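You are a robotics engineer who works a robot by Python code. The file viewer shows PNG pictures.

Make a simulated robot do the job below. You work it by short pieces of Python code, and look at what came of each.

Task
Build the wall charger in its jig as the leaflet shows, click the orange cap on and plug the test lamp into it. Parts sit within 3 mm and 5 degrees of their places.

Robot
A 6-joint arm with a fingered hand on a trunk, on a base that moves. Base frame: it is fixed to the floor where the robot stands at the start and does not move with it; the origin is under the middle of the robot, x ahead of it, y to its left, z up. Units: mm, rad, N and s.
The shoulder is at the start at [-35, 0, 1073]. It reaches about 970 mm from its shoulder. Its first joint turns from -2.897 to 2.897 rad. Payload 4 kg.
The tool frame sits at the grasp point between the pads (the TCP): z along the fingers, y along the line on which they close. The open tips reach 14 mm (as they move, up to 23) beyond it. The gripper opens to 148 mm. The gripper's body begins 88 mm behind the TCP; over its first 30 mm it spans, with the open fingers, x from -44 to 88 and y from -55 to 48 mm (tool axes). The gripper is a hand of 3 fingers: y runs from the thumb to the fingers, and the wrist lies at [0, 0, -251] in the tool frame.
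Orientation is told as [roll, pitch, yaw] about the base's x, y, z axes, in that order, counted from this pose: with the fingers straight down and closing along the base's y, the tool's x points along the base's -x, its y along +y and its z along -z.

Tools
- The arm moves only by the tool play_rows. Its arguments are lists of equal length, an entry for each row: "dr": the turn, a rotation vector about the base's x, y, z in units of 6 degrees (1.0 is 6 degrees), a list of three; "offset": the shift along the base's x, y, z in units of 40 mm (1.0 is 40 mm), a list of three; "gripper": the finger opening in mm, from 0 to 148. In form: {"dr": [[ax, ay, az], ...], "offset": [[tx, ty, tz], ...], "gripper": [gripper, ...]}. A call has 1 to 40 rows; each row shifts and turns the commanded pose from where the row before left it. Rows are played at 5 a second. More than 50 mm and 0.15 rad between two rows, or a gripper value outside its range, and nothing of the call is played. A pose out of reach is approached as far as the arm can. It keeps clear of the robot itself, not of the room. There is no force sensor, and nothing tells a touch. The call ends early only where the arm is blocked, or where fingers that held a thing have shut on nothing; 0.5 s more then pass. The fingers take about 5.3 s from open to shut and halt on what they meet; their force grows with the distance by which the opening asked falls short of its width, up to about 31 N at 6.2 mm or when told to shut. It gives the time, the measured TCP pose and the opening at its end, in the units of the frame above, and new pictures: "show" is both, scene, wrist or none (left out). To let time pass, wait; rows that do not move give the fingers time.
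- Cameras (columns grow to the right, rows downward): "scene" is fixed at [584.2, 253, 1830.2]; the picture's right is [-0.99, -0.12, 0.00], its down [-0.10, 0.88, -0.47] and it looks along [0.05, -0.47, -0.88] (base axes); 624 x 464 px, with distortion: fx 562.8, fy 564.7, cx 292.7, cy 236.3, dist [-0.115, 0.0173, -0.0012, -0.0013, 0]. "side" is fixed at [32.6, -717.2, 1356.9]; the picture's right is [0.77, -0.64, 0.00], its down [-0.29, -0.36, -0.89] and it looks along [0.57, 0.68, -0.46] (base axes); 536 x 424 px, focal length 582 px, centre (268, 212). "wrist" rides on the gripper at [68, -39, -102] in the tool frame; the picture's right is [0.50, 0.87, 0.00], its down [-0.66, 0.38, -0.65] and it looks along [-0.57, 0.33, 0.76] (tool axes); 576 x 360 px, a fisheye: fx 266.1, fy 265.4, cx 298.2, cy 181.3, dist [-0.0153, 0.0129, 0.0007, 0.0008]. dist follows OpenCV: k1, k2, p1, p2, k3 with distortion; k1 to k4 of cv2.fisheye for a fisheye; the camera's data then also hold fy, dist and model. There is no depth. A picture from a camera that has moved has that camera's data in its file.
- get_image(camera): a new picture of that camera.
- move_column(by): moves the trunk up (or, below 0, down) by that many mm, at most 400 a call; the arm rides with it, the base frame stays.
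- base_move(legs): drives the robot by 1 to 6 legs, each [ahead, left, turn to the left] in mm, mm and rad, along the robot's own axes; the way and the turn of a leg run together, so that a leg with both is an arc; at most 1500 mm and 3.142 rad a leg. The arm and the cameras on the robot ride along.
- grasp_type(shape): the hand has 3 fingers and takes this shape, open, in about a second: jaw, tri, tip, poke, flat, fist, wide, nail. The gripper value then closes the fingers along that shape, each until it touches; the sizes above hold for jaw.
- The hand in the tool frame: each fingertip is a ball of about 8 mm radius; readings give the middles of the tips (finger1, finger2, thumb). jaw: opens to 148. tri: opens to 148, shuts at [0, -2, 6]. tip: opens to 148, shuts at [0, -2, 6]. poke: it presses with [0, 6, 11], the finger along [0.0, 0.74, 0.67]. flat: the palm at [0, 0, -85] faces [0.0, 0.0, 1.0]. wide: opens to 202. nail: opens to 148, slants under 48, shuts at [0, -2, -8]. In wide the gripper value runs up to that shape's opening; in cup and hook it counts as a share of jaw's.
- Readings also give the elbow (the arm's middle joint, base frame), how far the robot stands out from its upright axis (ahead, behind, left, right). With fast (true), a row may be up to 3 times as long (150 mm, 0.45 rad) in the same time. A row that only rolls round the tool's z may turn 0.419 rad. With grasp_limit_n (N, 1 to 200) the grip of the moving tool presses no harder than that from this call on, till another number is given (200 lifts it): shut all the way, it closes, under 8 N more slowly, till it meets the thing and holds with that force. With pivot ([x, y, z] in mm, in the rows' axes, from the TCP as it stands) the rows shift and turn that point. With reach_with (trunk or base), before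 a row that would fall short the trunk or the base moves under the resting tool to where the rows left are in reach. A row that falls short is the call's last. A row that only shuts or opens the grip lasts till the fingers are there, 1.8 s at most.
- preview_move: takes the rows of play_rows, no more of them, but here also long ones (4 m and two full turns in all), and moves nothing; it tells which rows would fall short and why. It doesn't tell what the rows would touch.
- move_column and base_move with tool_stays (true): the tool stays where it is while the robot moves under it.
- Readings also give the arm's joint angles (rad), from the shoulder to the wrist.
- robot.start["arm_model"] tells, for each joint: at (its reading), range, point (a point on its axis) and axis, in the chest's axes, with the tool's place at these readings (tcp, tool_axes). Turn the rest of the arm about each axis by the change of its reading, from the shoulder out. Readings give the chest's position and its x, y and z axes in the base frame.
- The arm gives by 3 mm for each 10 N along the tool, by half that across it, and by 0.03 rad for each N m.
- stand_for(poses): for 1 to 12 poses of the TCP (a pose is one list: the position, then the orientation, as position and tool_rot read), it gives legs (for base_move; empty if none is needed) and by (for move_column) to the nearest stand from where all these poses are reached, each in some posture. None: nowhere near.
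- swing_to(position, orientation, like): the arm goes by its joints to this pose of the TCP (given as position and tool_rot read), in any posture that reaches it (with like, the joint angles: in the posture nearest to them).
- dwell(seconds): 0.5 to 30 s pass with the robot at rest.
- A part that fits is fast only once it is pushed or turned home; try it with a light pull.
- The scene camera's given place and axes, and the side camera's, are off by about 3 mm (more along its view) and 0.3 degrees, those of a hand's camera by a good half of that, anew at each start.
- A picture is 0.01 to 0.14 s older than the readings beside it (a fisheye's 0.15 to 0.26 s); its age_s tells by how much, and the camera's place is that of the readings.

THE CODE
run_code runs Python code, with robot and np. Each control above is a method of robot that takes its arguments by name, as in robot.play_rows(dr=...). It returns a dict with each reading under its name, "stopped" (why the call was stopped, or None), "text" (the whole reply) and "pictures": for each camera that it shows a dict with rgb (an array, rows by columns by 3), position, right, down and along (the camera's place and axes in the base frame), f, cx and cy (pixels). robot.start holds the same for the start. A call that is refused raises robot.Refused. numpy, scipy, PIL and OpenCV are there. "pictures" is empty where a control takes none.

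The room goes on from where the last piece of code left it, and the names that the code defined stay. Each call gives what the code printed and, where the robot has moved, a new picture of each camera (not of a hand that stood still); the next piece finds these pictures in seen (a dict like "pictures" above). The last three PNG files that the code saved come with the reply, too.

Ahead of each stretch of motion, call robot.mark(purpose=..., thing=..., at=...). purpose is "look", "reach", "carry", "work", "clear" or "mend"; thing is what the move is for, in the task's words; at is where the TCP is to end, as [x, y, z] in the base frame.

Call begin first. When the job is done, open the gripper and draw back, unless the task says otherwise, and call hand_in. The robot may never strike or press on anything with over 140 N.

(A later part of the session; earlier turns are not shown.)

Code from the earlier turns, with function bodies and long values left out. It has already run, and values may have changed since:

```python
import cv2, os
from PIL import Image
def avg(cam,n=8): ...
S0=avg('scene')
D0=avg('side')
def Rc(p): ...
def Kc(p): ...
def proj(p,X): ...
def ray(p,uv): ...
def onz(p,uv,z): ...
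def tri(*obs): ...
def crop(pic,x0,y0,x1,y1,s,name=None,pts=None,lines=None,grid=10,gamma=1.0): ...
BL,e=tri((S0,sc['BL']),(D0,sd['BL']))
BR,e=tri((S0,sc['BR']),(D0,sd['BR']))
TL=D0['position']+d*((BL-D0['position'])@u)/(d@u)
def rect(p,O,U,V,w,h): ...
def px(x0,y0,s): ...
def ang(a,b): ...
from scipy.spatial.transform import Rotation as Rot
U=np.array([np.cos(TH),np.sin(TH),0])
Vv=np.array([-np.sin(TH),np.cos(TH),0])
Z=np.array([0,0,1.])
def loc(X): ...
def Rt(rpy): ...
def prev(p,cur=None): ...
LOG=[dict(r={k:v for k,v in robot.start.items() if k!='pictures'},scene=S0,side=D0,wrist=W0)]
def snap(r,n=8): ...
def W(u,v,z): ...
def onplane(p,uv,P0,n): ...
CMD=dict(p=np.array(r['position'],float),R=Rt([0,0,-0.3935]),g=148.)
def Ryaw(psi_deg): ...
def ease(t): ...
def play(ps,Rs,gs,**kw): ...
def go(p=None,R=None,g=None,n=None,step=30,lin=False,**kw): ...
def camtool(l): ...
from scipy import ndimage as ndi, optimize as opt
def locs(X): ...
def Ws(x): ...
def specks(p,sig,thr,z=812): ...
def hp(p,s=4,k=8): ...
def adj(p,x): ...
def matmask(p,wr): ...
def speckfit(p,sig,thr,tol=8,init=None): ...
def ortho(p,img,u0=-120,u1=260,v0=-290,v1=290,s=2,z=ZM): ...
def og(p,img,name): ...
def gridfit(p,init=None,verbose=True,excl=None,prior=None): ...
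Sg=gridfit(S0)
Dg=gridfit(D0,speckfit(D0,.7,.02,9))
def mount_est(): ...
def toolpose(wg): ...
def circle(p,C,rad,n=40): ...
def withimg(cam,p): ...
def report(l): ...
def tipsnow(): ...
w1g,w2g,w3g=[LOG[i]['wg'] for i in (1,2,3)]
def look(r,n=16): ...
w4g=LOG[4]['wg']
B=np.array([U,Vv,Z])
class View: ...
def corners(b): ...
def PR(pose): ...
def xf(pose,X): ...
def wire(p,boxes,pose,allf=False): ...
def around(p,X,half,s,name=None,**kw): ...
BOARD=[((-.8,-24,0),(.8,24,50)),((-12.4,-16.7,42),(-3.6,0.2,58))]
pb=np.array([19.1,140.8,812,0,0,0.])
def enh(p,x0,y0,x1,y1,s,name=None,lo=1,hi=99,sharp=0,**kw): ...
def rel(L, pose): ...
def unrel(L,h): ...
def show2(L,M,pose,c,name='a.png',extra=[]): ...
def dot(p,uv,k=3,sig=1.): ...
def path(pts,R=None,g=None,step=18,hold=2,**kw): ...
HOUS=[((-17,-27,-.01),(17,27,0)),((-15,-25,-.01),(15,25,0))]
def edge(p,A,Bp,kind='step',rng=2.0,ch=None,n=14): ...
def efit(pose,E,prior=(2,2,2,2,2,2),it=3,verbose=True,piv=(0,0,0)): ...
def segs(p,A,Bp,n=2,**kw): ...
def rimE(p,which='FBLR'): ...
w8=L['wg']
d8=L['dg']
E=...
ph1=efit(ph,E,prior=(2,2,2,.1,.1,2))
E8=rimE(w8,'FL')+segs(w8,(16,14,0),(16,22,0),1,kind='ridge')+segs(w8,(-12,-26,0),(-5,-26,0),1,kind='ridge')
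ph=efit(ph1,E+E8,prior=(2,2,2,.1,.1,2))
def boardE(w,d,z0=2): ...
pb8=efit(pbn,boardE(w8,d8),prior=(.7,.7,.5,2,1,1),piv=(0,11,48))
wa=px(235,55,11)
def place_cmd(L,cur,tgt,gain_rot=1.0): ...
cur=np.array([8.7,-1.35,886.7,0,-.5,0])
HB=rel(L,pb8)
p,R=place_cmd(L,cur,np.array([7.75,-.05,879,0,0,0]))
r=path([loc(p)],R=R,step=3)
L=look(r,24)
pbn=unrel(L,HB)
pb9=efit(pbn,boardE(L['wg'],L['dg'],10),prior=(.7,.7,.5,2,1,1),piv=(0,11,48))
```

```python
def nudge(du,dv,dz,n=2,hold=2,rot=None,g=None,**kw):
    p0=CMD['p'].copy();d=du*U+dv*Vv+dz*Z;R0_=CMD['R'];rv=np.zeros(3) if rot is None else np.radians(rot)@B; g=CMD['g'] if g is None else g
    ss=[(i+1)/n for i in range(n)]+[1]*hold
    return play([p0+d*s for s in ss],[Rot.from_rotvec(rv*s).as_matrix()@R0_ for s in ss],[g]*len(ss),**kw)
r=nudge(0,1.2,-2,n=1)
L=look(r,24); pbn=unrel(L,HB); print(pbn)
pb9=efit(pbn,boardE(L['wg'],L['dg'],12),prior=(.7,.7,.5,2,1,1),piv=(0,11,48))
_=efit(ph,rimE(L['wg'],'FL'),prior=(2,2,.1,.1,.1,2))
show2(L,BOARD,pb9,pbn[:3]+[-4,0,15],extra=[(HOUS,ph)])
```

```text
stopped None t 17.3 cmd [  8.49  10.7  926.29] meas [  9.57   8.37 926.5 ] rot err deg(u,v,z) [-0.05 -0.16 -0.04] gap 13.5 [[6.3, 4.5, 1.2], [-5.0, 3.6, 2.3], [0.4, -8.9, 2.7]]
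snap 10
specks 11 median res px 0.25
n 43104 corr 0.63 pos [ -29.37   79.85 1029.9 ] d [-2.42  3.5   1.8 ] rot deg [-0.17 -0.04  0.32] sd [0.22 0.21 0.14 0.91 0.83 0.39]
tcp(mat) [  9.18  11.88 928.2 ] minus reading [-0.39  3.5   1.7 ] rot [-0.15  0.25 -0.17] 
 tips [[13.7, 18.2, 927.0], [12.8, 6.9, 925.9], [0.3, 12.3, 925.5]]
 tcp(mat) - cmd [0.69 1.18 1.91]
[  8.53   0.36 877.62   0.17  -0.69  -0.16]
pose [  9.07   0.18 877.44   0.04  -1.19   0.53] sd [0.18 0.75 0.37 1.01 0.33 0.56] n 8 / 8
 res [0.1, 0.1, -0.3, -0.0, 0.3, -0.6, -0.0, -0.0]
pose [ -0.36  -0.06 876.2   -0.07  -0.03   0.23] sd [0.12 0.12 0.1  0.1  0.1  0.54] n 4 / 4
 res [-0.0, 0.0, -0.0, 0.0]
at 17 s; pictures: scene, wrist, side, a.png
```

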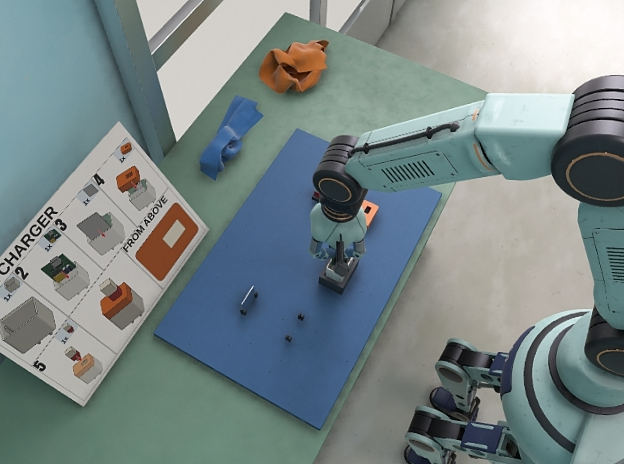

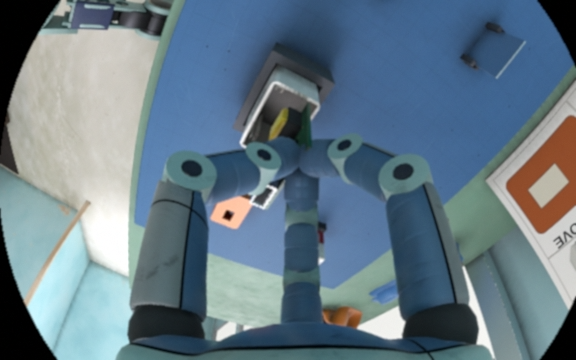

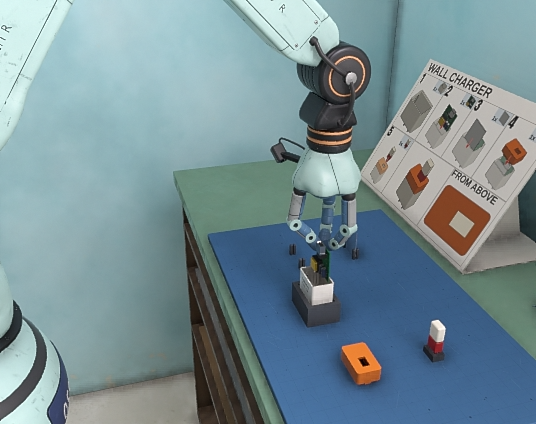

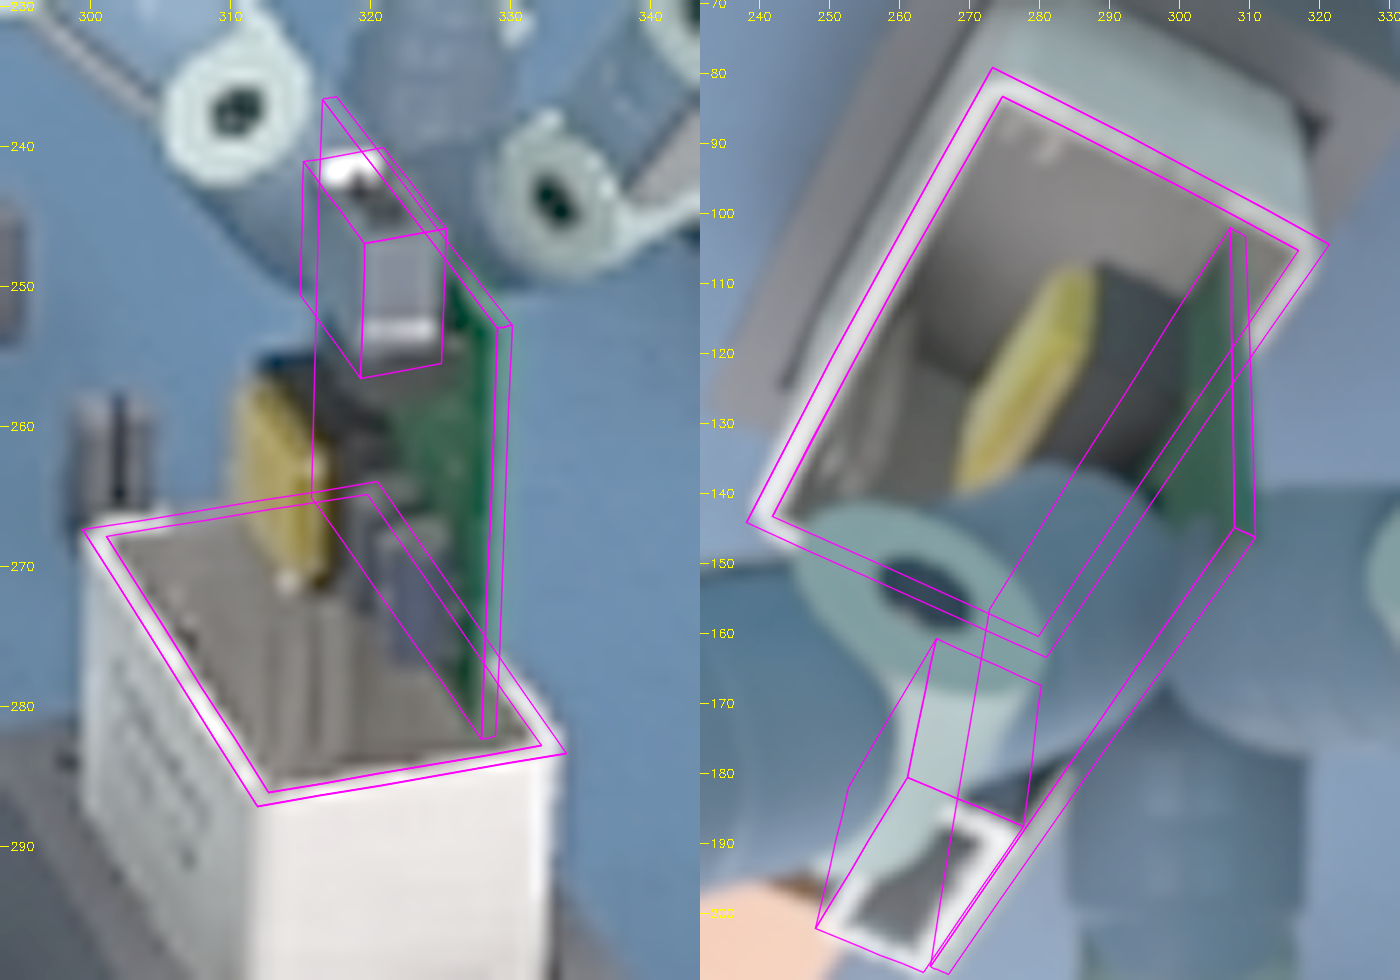

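```python
for i,l in enumerate(LOG):
    q=l['r']; print(i,q['time'],q['robot x, y, heading'],q['chest position'],q['chest axes'][2],q['joint angles'],(loc(l['t'])-loc(l['cmd']['p'])) if 't' in l else '', (loc(q['position'])-loc(l['cmd']['p'])) if 't' in l else '')
```

```text
0 0.0 [-2.1, 0.9, 0.001] [-64.0, 1.4, 1079.9] [0.1682, 0.0, 0.9857] [-0.271, -0.175, 0.0, 1.815, -0.045, 1.339, -1.293]  
1 1.9 [143.2, -67.7, -0.393] [88.8, -41.5, 1078.7] [0.1558, -0.0648, 0.9857] [-0.271, -0.175, 0.0, 1.815, -0.045, 1.339, -1.293]  
2 5.1 [143.6, -68.0, -0.393] [88.6, -41.4, 1078.7] [0.1553, -0.0646, 0.9858] [-0.328, 0.246, 0.0, 1.812, -0.066, 0.925, 0.014]  
3 7.0 [143.6, -68.0, -0.393] [88.7, -41.5, 1078.7] [0.1553, -0.0646, 0.9857] [-0.354, 0.421, 0.0, 1.77, -0.08, 0.798, 0.407]  
4 8.4 [143.6, -68.0, -0.393] [88.7, -41.4, 1078.7] [0.1553, -0.0646, 0.9858] [-0.351, 0.489, 0.0, 1.778, -0.086, 0.723, 0.419] [0.82 2.81 2.83] [1.11 0.74 0.3 ]
5 11.7 [143.6, -68.0, -0.393] [88.9, -41.6, 1078.7] [0.1555, -0.0647, 0.9857] [-0.349, 0.485, 0.0, 1.791, -0.087, 0.71, 0.419] [-0.58  3.23  0.98] [-0.78  0.11 -0.9 ]
6 12.6 [143.6, -68.0, -0.393] [88.7, -41.5, 1078.7] [0.1554, -0.0646, 0.9857] [-0.349, 0.469, 0.0, 1.787, -0.086, 0.731, 0.417] [-0.5   2.89 -0.21] [ 0.32 -0.19 -0.1 ]
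7 12.6 [143.6, -68.0, -0.393] [88.7, -41.5, 1078.7] [0.1554, -0.0646, 0.9857] [-0.349, 0.469, 0.0, 1.787, -0.086, 0.731, 0.417] [-0.51  2.89 -0.21] [ 0.32 -0.19 -0.1 ]
8 15.5 [143.6, -68.0, -0.393] [88.7, -41.4, 1078.7] [0.1553, -0.0645, 0.9858] [-0.061, 0.267, 0.0, 1.895, -0.014, 0.813, 0.079] [0.43 1.73 1.26] [-0.86 -0.54 -0.2 ]
9 16.6 [143.6, -68.0, -0.393] [88.8, -41.5, 1078.7] [0.1554, -0.0646, 0.9857] [-0.063, 0.278, 0.0, 1.902, -0.016, 0.798, 0.082] [-0.3   0.86  2.29] [ 0.17 -2.59  0.51]
10 17.3 [143.6, -68.0, -0.393] [88.8, -41.5, 1078.7] [0.1554, -0.0647, 0.9857] [-0.066, 0.284, 0.0, 1.901, -0.016, 0.791, 0.086] [0.69 1.18 1.91] [ 1.08 -2.33  0.21]
at 17 s; pictures: none, as the robot has not moved
```

```python
r=nudge(-.7,-.1,-7.5,n=4)
L=look(r,24); pbn=unrel(L,HB); print(pbn)
def boardE2(w,d,za=16,zd=14):
    E=segs(w,(.8,24,za),(.8,24,40),2,ch=(0,0,1))
    E+=segs(w,(-11.5,-16.2,58),(-4.5,-16.2,58),1,kind='ridge')+segs(w,(-4.2,-15,58),(-4.2,-2,58),1,kind='ridge')
    return E+segs(d,(.8,-24,zd),(.8,-24,46),2,ch=(0,-1,1))
pb9=efit(pbn,boardE2(L['wg'],L['dg'],28,22),prior=(.5,.5,.5,1,.5,1),piv=(0,11,48))
show2(L,BOARD,pbn,pbn[:3]+[-4,0,25],extra=[(HOUS,ph)])
def yellow(p,box=(260,100,295,143)):
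    x0,y0,x1,y1=box; f=p['f32'][y0:y1,x0:x1]; m=np.clip((f[...,0]+f[...,1])/2-f[...,2]-12,0,22); yy,xx=np.mgrid[y0:y1,x0:x1]; return np.array([(m*xx).sum(),(m*yy).sum()])/m.sum()
for l in LOG[5:]: print(yellow(l['wrist']))
```

```text
stopped None t 18.6 cmd [  7.79  10.6  918.79] meas [  6.89  10.4  918.8 ] rot err deg(u,v,z) [-0.06 -0.27 -0.04] gap 13.5 [[6.3, 4.5, 1.2], [-5.0, 3.6, 2.3], [0.4, -8.9, 2.7]]
snap 11
specks 11 median res px 0.23
n 43924 corr 0.63 pos [ -31.69   80.78 1022.16] d [-1.78  3.82  3.46] rot deg [-0.15  0.01  0.13] sd [0.21 0.2  0.14 0.89 0.8  0.38]
tcp(mat) [  6.89  12.79 920.49] minus reading [-0.    2.4   1.69] rot [-0.15  0.23 -0.17] 
 tips [[11.4, 19.1, 919.3], [10.5, 7.8, 918.2], [-2.0, 13.2, 917.8]]
 tcp(mat) - cmd [-0.91  2.19  1.69]
[  6.26   1.27 869.9    0.17  -0.71  -0.16]
pose [  6.65   1.25 869.74   0.32  -1.02   0.48] sd [0.32 0.73 0.31 0.9  0.42 0.51] n 6 / 6
 res [0.8, -0.8, 0.0, 0.1, -0.5, 0.1]
[279.78 125.3 ]
[279.87 124.52]
[279.87 124.52]
[278.58 123.47]
[278.49 123.43]
[278.46 123.5 ]
[278.2  123.84]
at 19 s; pictures: scene, wrist, side, a.png
```

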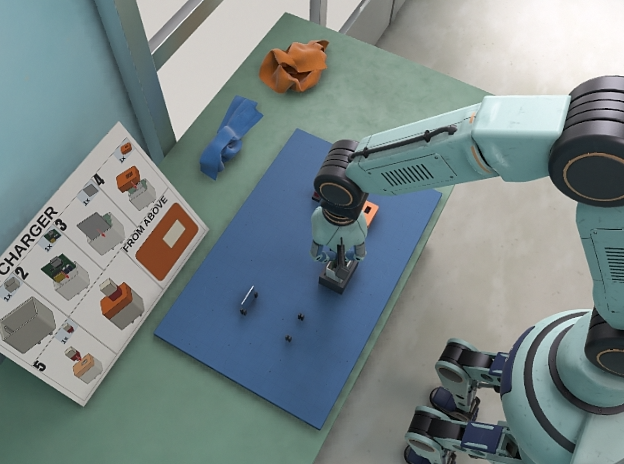

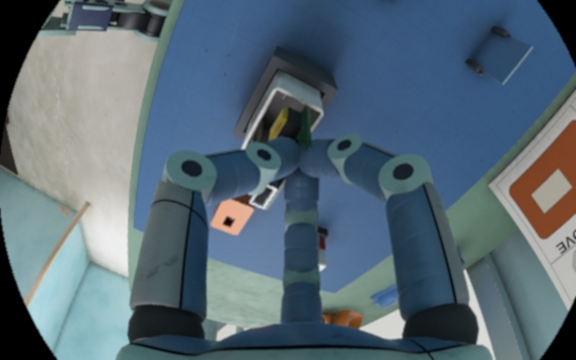

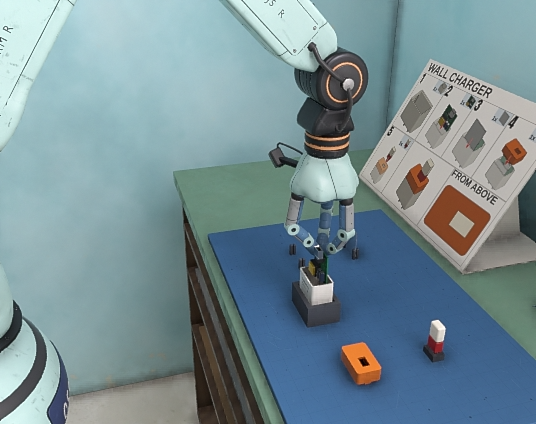

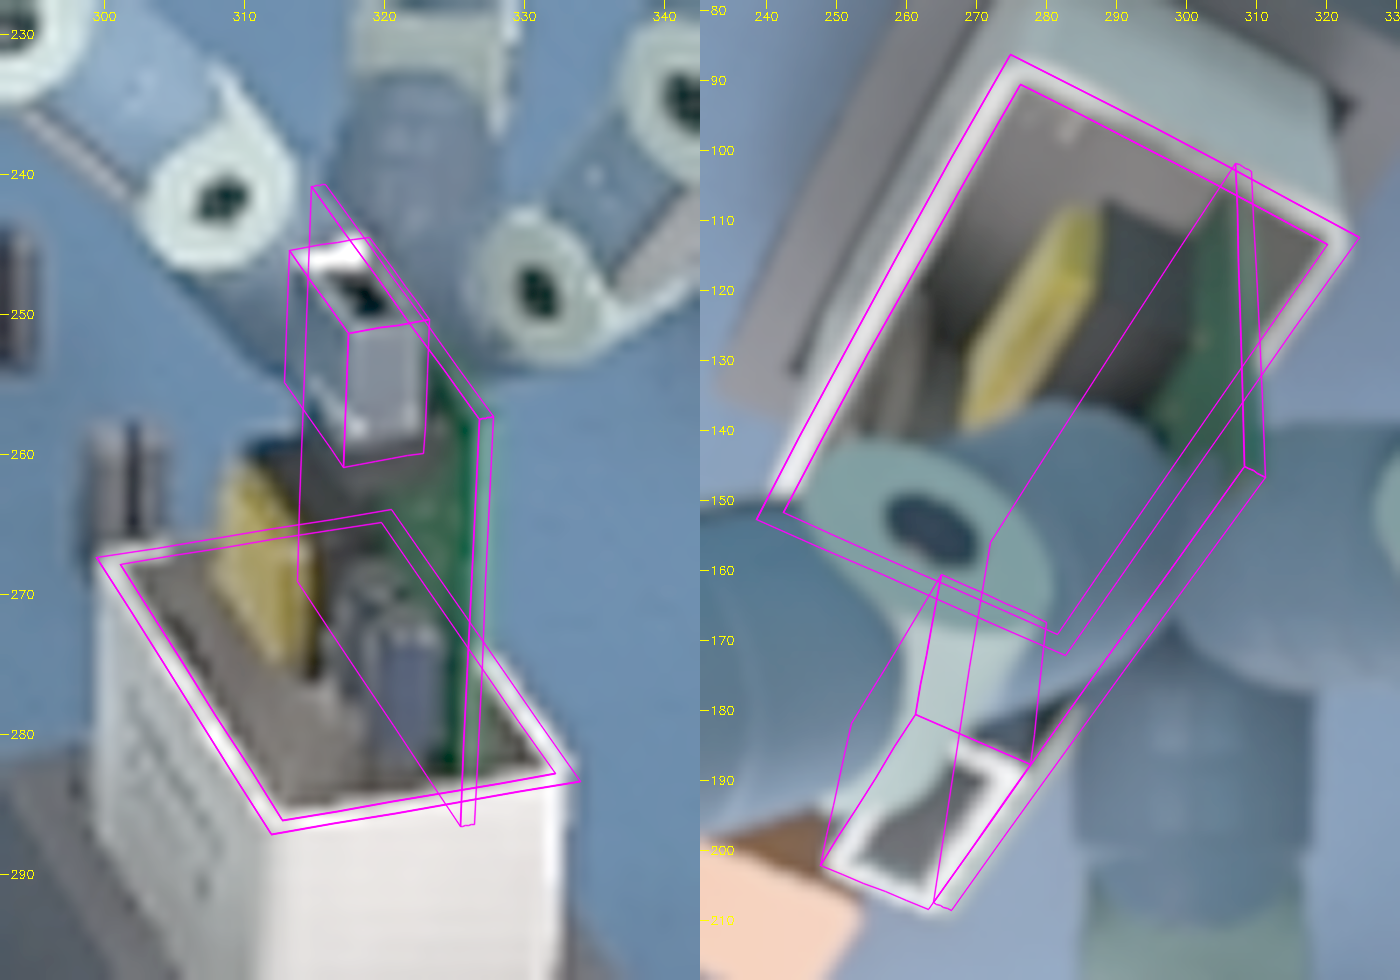

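```python
r=nudge(.9,-.7,-1.5,n=1)
L=look(r,24); pbn=unrel(L,HB); print(pbn)
pb9=efit(pbn,boardE2(L['wg'],L['dg'],28,22),prior=(.5,.5,.5,1,.5,1),piv=(0,11,48))
print(yellow(L['wrist']),r['joint angles'])
```

```text
stopped None t 19.4 cmd [  8.69   9.9  917.29] meas [  9.05   8.59 916.9 ] rot err deg(u,v,z) [-0.05 -0.16 -0.04] gap 13.5 [[6.3, 4.5, 1.2], [-5.0, 3.6, 2.3], [0.4, -8.9, 2.7]]
snap 12
specks 9 median res px 0.24
n 44365 corr 0.64 pos [ -29.71   79.22 1021.03] d [0.1  3.3  3.73] rot deg [-0.08  0.07  0.25] sd [0.2  0.19 0.13 0.88 0.79 0.37]
tcp(mat) [  8.81  11.34 919.26] minus reading [-0.24  2.76  2.36] rot [-0.09  0.27 -0.17] 
 tips [[13.3, 17.6, 918.0], [12.4, 6.3, 917.0], [-0.1, 11.8, 916.6]]
 tcp(mat) - cmd [0.12 1.44 1.97]
[  8.15  -0.13 868.66   0.23  -0.67  -0.16]
pose [  8.    -0.14 868.54   0.16  -0.5    0.12] sd [0.29 0.7  0.3  0.87 0.37 0.48] n 6 / 6
 res [-0.5, 0.3, 0.1, -0.1, 0.3, -0.2]
[278.3  123.65] [-0.065, 0.298, 0.0, 1.909, -0.016, 0.77, 0.084]
at 19 s; pictures: scene, wrist, side
```

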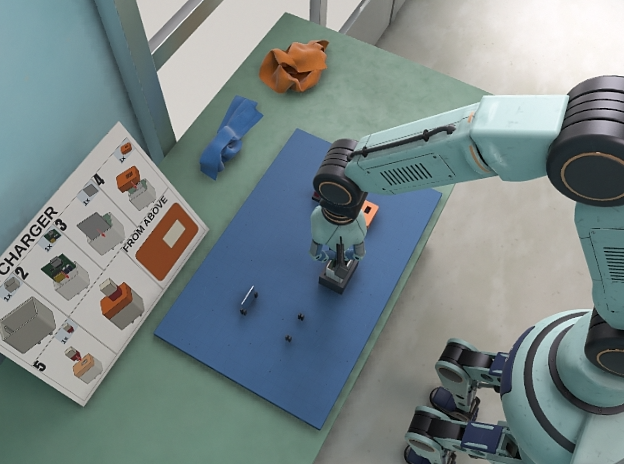

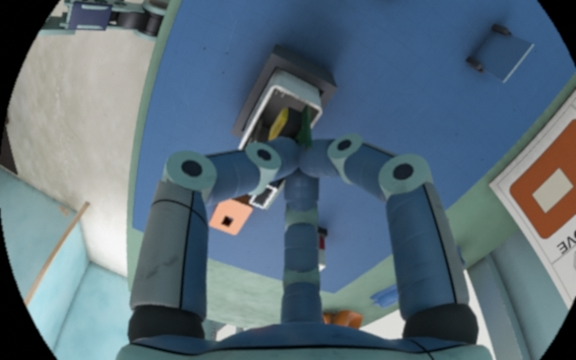

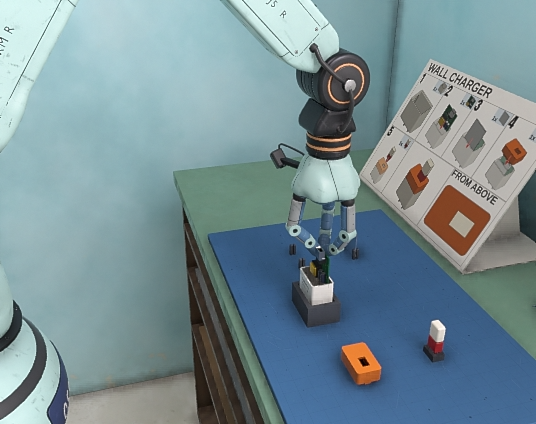

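```python
r=nudge(-.1,0,-5,n=3)
L=look(r,24); pbn=unrel(L,HB); print(pbn)
pb9=efit(pbn,boardE2(L['wg'],L['dg'],32,28),prior=(.5,.5,.5,1,.5,1),piv=(0,11,48))
print(yellow(L['wrist']),r['joint angles'])
show2(L,BOARD,pbn,pbn[:3]+[-4,0,30],extra=[(HOUS,ph)])
```

```text
stopped None t 20.5 cmd [  8.59   9.9  912.29] meas [  7.47  10.31 912.2 ] rot err deg(u,v,z) [-0.06 -0.27 -0.04] gap 13.5 [[6.3, 4.5, 1.2], [-5.0, 3.6, 2.3], [0.4, -8.9, 2.7]]
snap 13
specks 9 median res px 0.24
n 45300 corr 0.64 pos [ -29.49   79.45 1016.24] d [-1.48  3.43  2.04] rot deg [-0.18  0.04  0.21] sd [0.19 0.19 0.13 0.86 0.76 0.37]
tcp(mat) [  8.99  11.43 914.55] minus reading [1.52 1.12 2.35] rot [-0.16  0.28 -0.2 ] 
 tips [[13.5, 17.7, 913.3], [12.6, 6.4, 912.2], [0.1, 11.9, 911.9]]
 tcp(mat) - cmd [0.39 1.53 2.25]
[  8.31  -0.1  863.96   0.16  -0.66  -0.19]
pose [  8.26  -0.05 863.85   0.27  -0.58   0.17] sd [0.32 0.73 0.3  0.9  0.39 0.47] n 6 / 6
 res [-0.0, -0.1, 0.1, -0.0, 0.5, -0.6]
[278.15 124.03] [-0.065, 0.305, 0.0, 1.913, -0.016, 0.757, 0.084]
at 21 s; pictures: scene, wrist, side, a.png
```

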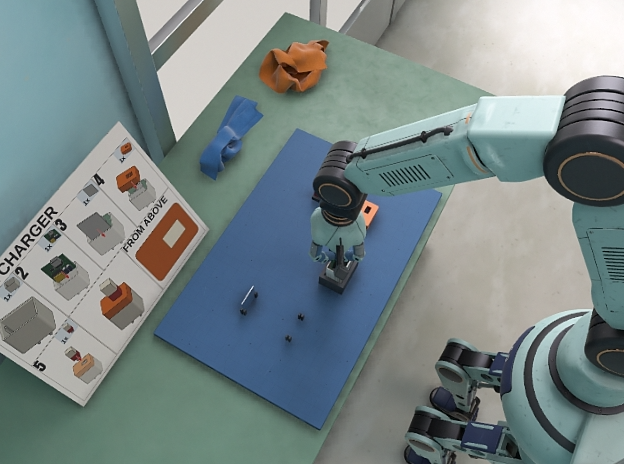

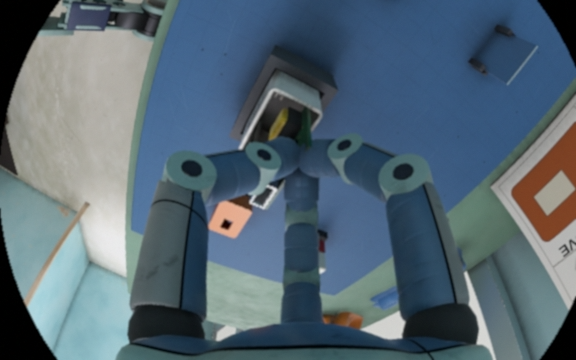

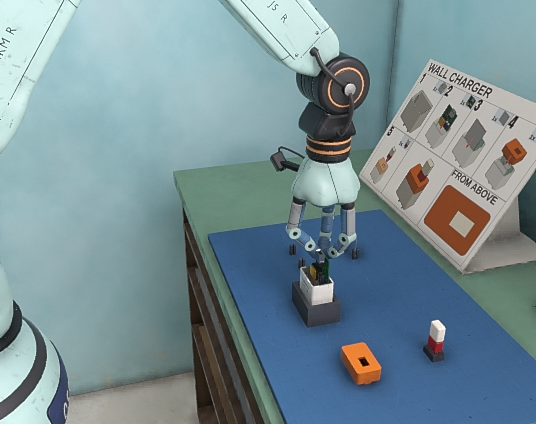

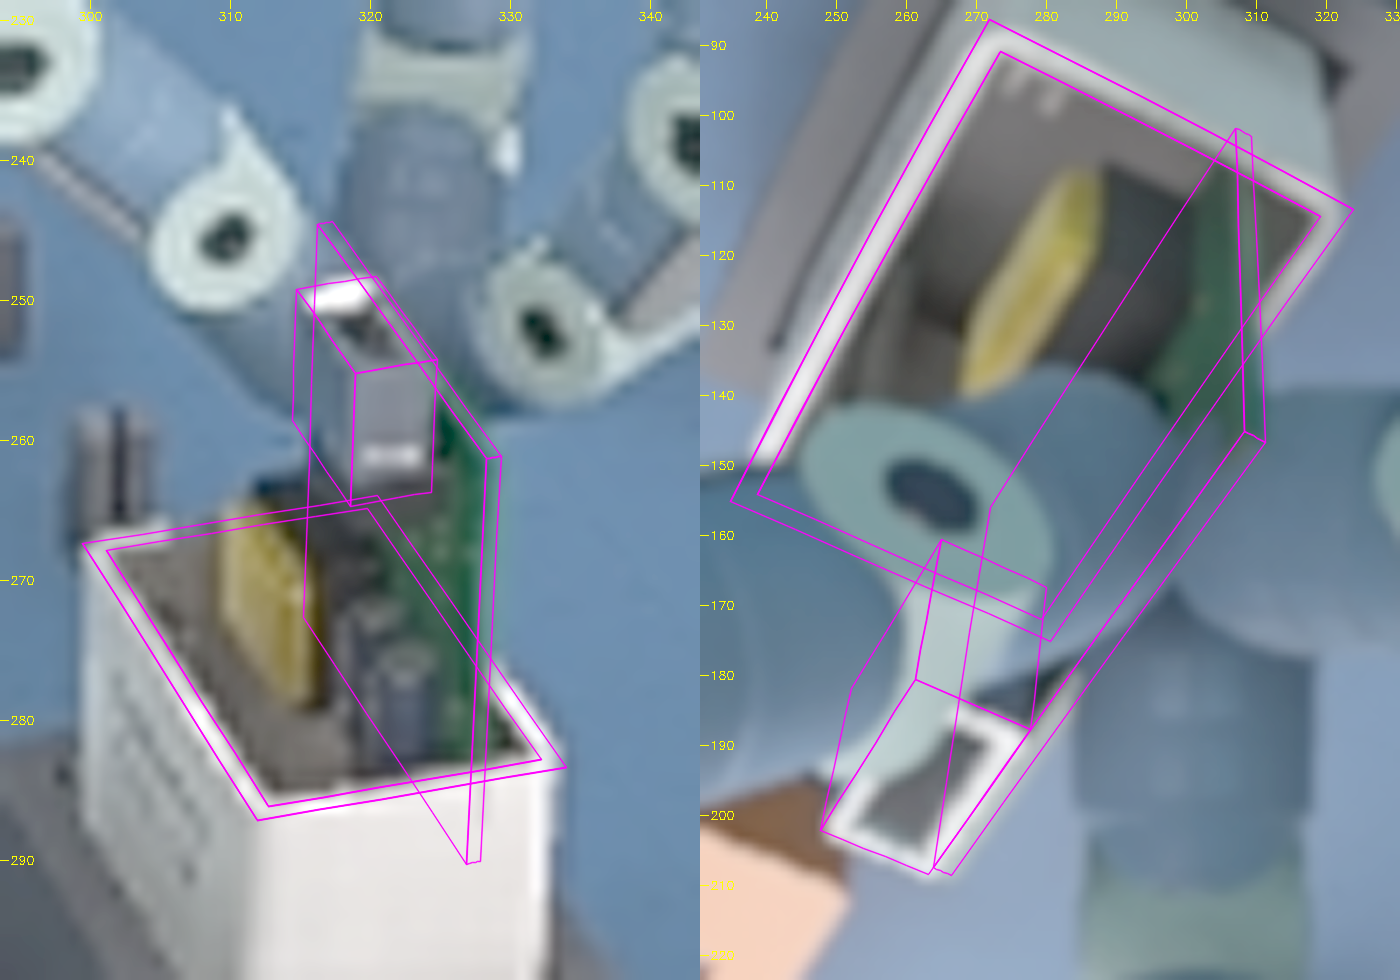

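```python
r=nudge(-.1,0,-23,n=7)
L=look(r,24); pbn=unrel(L,HB); print(pbn)
print(yellow(L['wrist']),r['joint angles'])
show2(L,BOARD,pbn,pbn[:3]+[-4,0,40],extra=[(HOUS,ph)])
```

```text
stopped None t 22.4 cmd [  8.49   9.9  889.29] meas [  7.91   9.52 889.4 ] rot err deg(u,v,z) [-0.05 -0.16 -0.04] gap 13.5 [[6.3, 4.5, 1.2], [-5.0, 3.6, 2.3], [0.4, -8.9, 2.7]]
snap 14
specks 9 median res px 0.22
n 50767 corr 0.65 pos [-29.82  80.06 993.46] d [-2.13  2.72  3.16] rot deg [-0.06  0.08  0.24] sd [0.15 0.14 0.1  0.74 0.64 0.32]
tcp(mat) [  8.69  12.15 891.71] minus reading [0.79 2.63 2.31] rot [-0.11  0.28 -0.16] 
 tips [[13.2, 18.4, 890.5], [12.3, 7.1, 889.4], [-0.2, 12.6, 889.1]]
 tcp(mat) - cmd [0.2  2.25 2.42]
[  8.03   0.67 841.11   0.21  -0.67  -0.16]
[277.55 127.57] [-0.066, 0.347, 0.0, 1.927, -0.017, 0.703, 0.087]
at 22 s; pictures: scene, wrist, side, a.png
```

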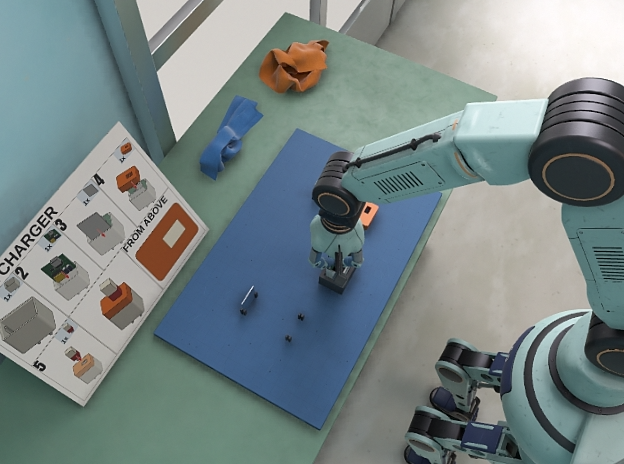

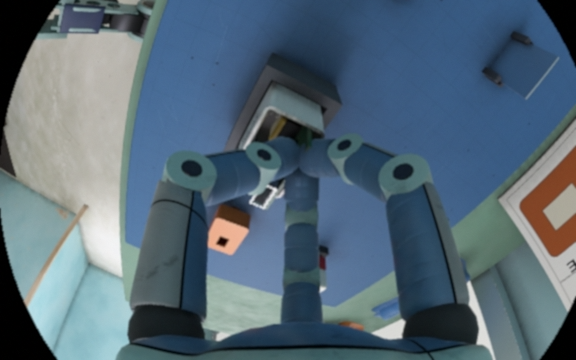

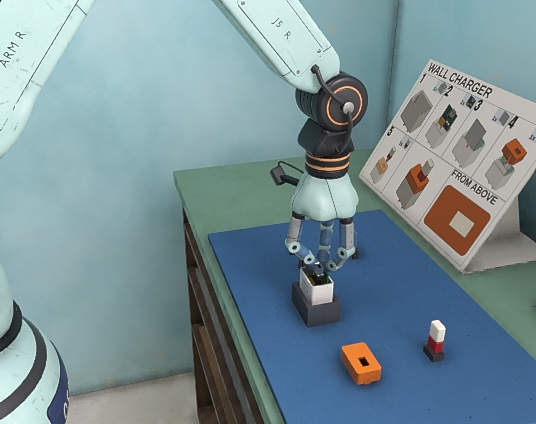

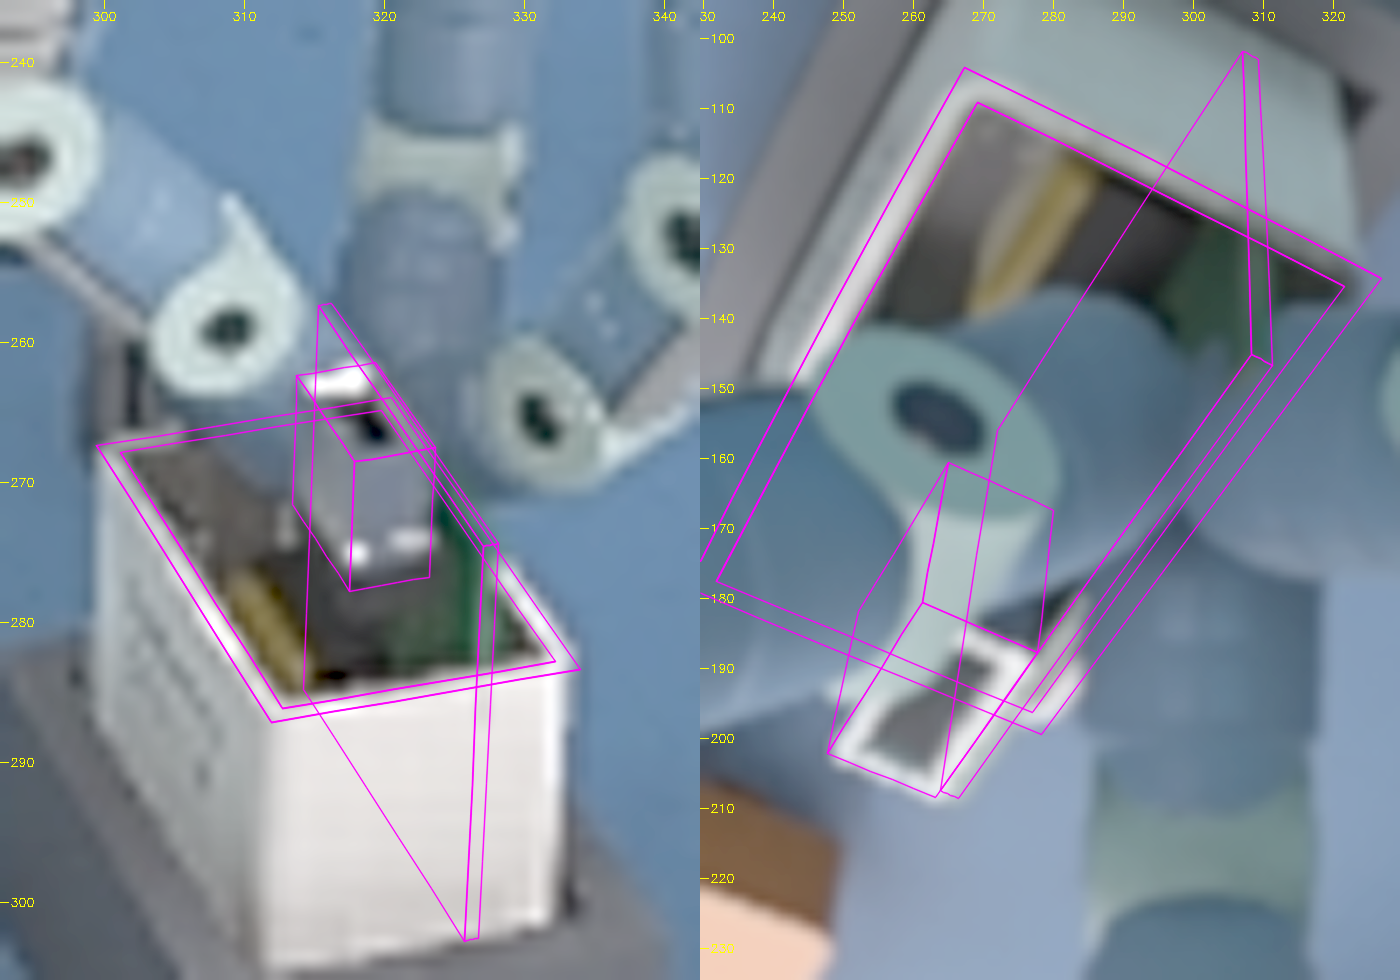

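```python
print('floor',locs(onplane(w8,[wa(350,668),wa(400,688)],W(0,-25,0),Vv)))
robot.mark(purpose='work',thing='circuit board',at=W(8.5,9.6,882.3).tolist())
r=nudge(0,-.3,-7,n=4,hold=3)
L=look(r,24); pbn=unrel(L,HB); print(pbn)
show2(L,BOARD,pbn,pbn[:3]+[-4,0,40],extra=[(HOUS,ph)])
```

```text
floor [[ -2.75 -25.   833.32]
 [  1.59 -25.   832.72]]
stopped None t 23.9 cmd [  8.49   9.6  882.29] meas [ 10.42   8.94 885.9 ] rot err deg(u,v,z) [-0.   -0.56 -0.1 ] gap 14.3 [[5.2, 3.6, 1.9], [-4.5, 2.6, 1.9], [0.4, -8.9, 2.7]]
snap 15
specks 8 median res px 0.17
n 51773 corr 0.64 pos [-29.75  79.25 989.81] d [-1.61  3.17  1.31] rot deg [-0.06 -0.06  0.26] sd [0.14 0.14 0.1  0.75 0.64 0.32]
tcp(mat) [  9.45  11.39 888.28] minus reading [-0.97  2.45  2.38] rot [-0.08 -0.11 -0.17] 
 tips [[13.1, 16.6, 886.4], [12.0, 6.9, 886.4], [0.6, 11.8, 885.6]]
 tcp(mat) - cmd [0.96 1.79 5.99]
[  9.13  -0.07 837.68   0.24  -1.06  -0.16]
at 24 s; pictures: scene, wrist, side, a.png
```

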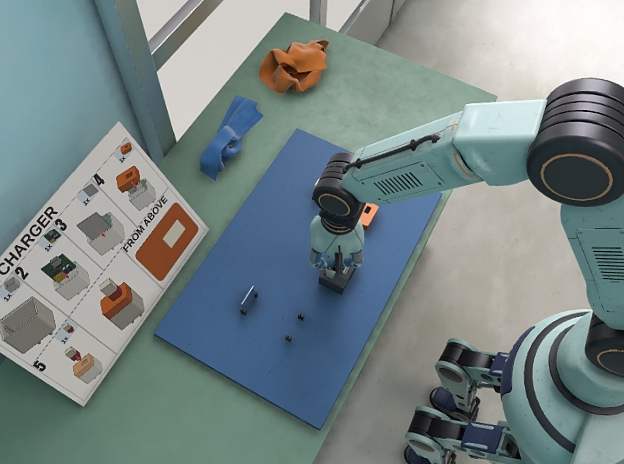

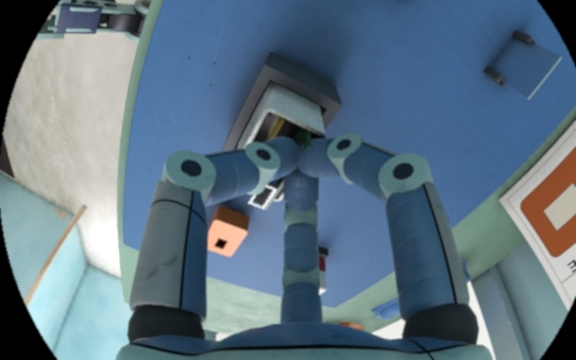

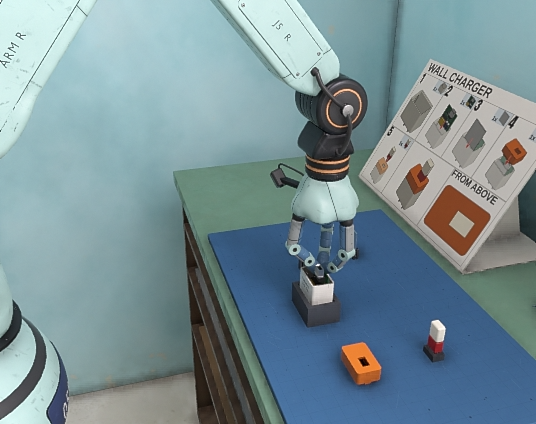

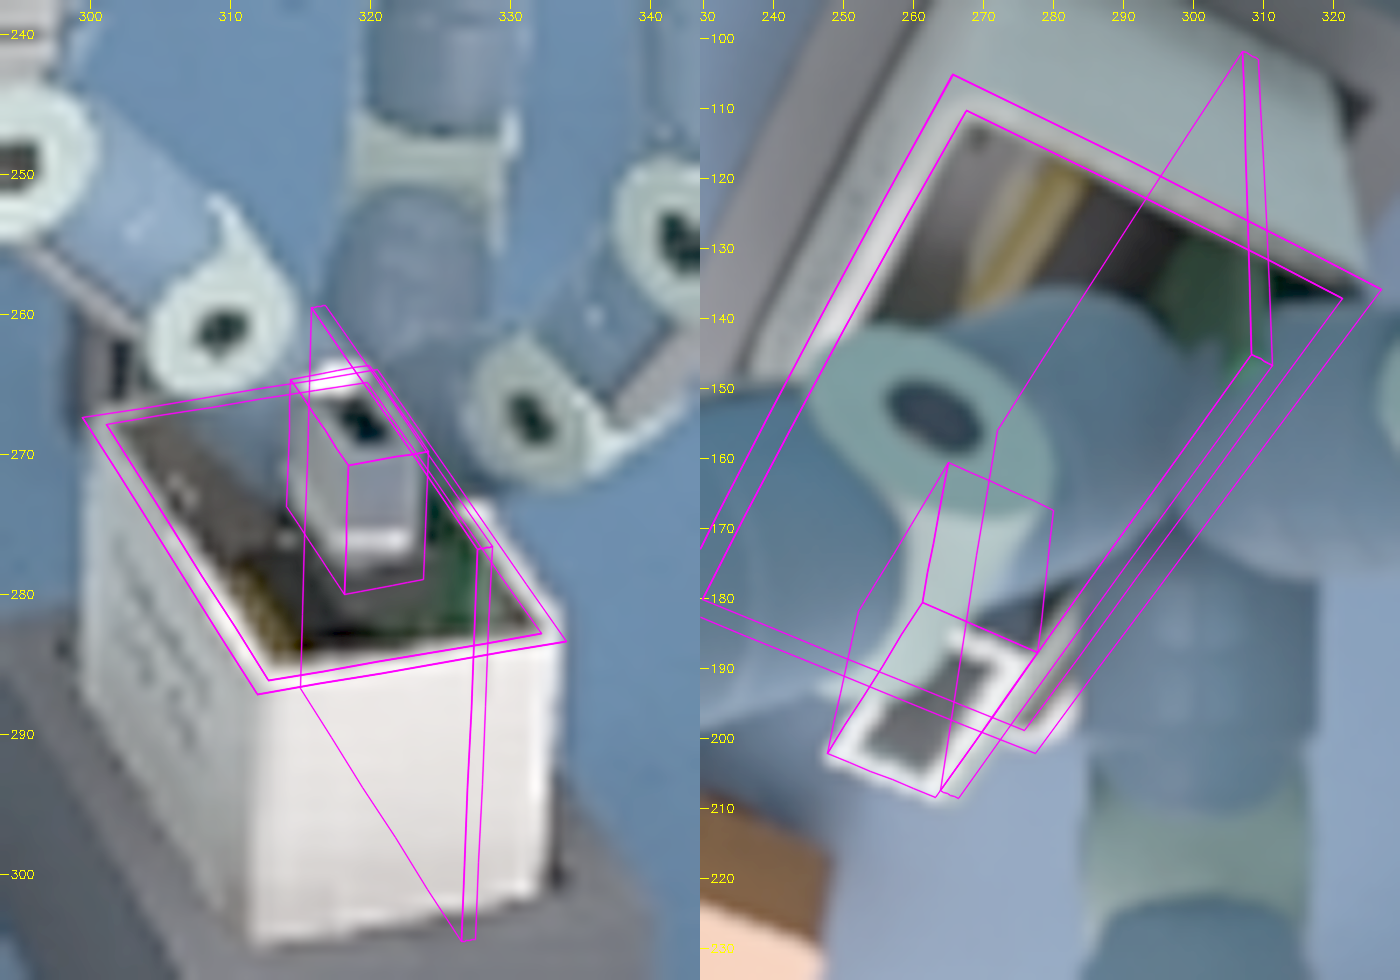

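```python
def wall(p,v,u0=-20,u1=20,z0=820,z1=885,s=12):
    uu,zz=np.meshgrid(np.arange(u0,u1,1/s),np.arange(z1,z0,-1/s))
    q=proj(p,Ws(np.c_[uu.ravel(),np.full(uu.size,v),zz.ravel()])).reshape(*uu.shape,2).astype(np.float32)
    o=cv2.remap(p['f32'],q[...,0],q[...,1],cv2.INTER_CUBIC); a,b=np.percentile(o,[1,90]); o=np.clip((o-a)/(b-a)*255,0,255).astype(np.uint8)
    for z in range(-(-z0//5)*5,z1,5): y=int((z1-z)*s); cv2.line(o,(0,y),(10,y),(255,255,0)); cv2.putText(o,str(z),(12,y+4),0,.4,(255,0,0))
    for u in range(-(-u0//5)*5,u1,5): x=int((u-u0)*s); cv2.line(o,(x,0),(x,10),(255,0,0)); cv2.putText(o,str(u),(x-8,22),0,.4,(255,0,0))
    return o
Image.fromarray(np.hstack([wall(Sg,-25),wall(w8,-25),wall(Dg,-167,-10,30,795,860)])).save('a.png')
Vl=BL-TL;Ul=BR-BL
def lf(p,a0,b0,a1,b1,s=3): return rect(p,TL+Ul*a0/1100+Vl*b0/786,Ul*(a1-a0)/1100,Vl*(b1-b0)/786,int((a1-a0)*s),int((b1-b0)*s))
Image.fromarray(np.vstack([lf(p,560,150,1060,420,2.6) for p in (S0,D0)])).save('b.png')
Image.fromarray(np.vstack([lf(p,60,430,620,770,2.2) for p in (S0,D0)])).save('c.png')
```

```text
at 24 s; pictures: a.png, b.png, c.png
```

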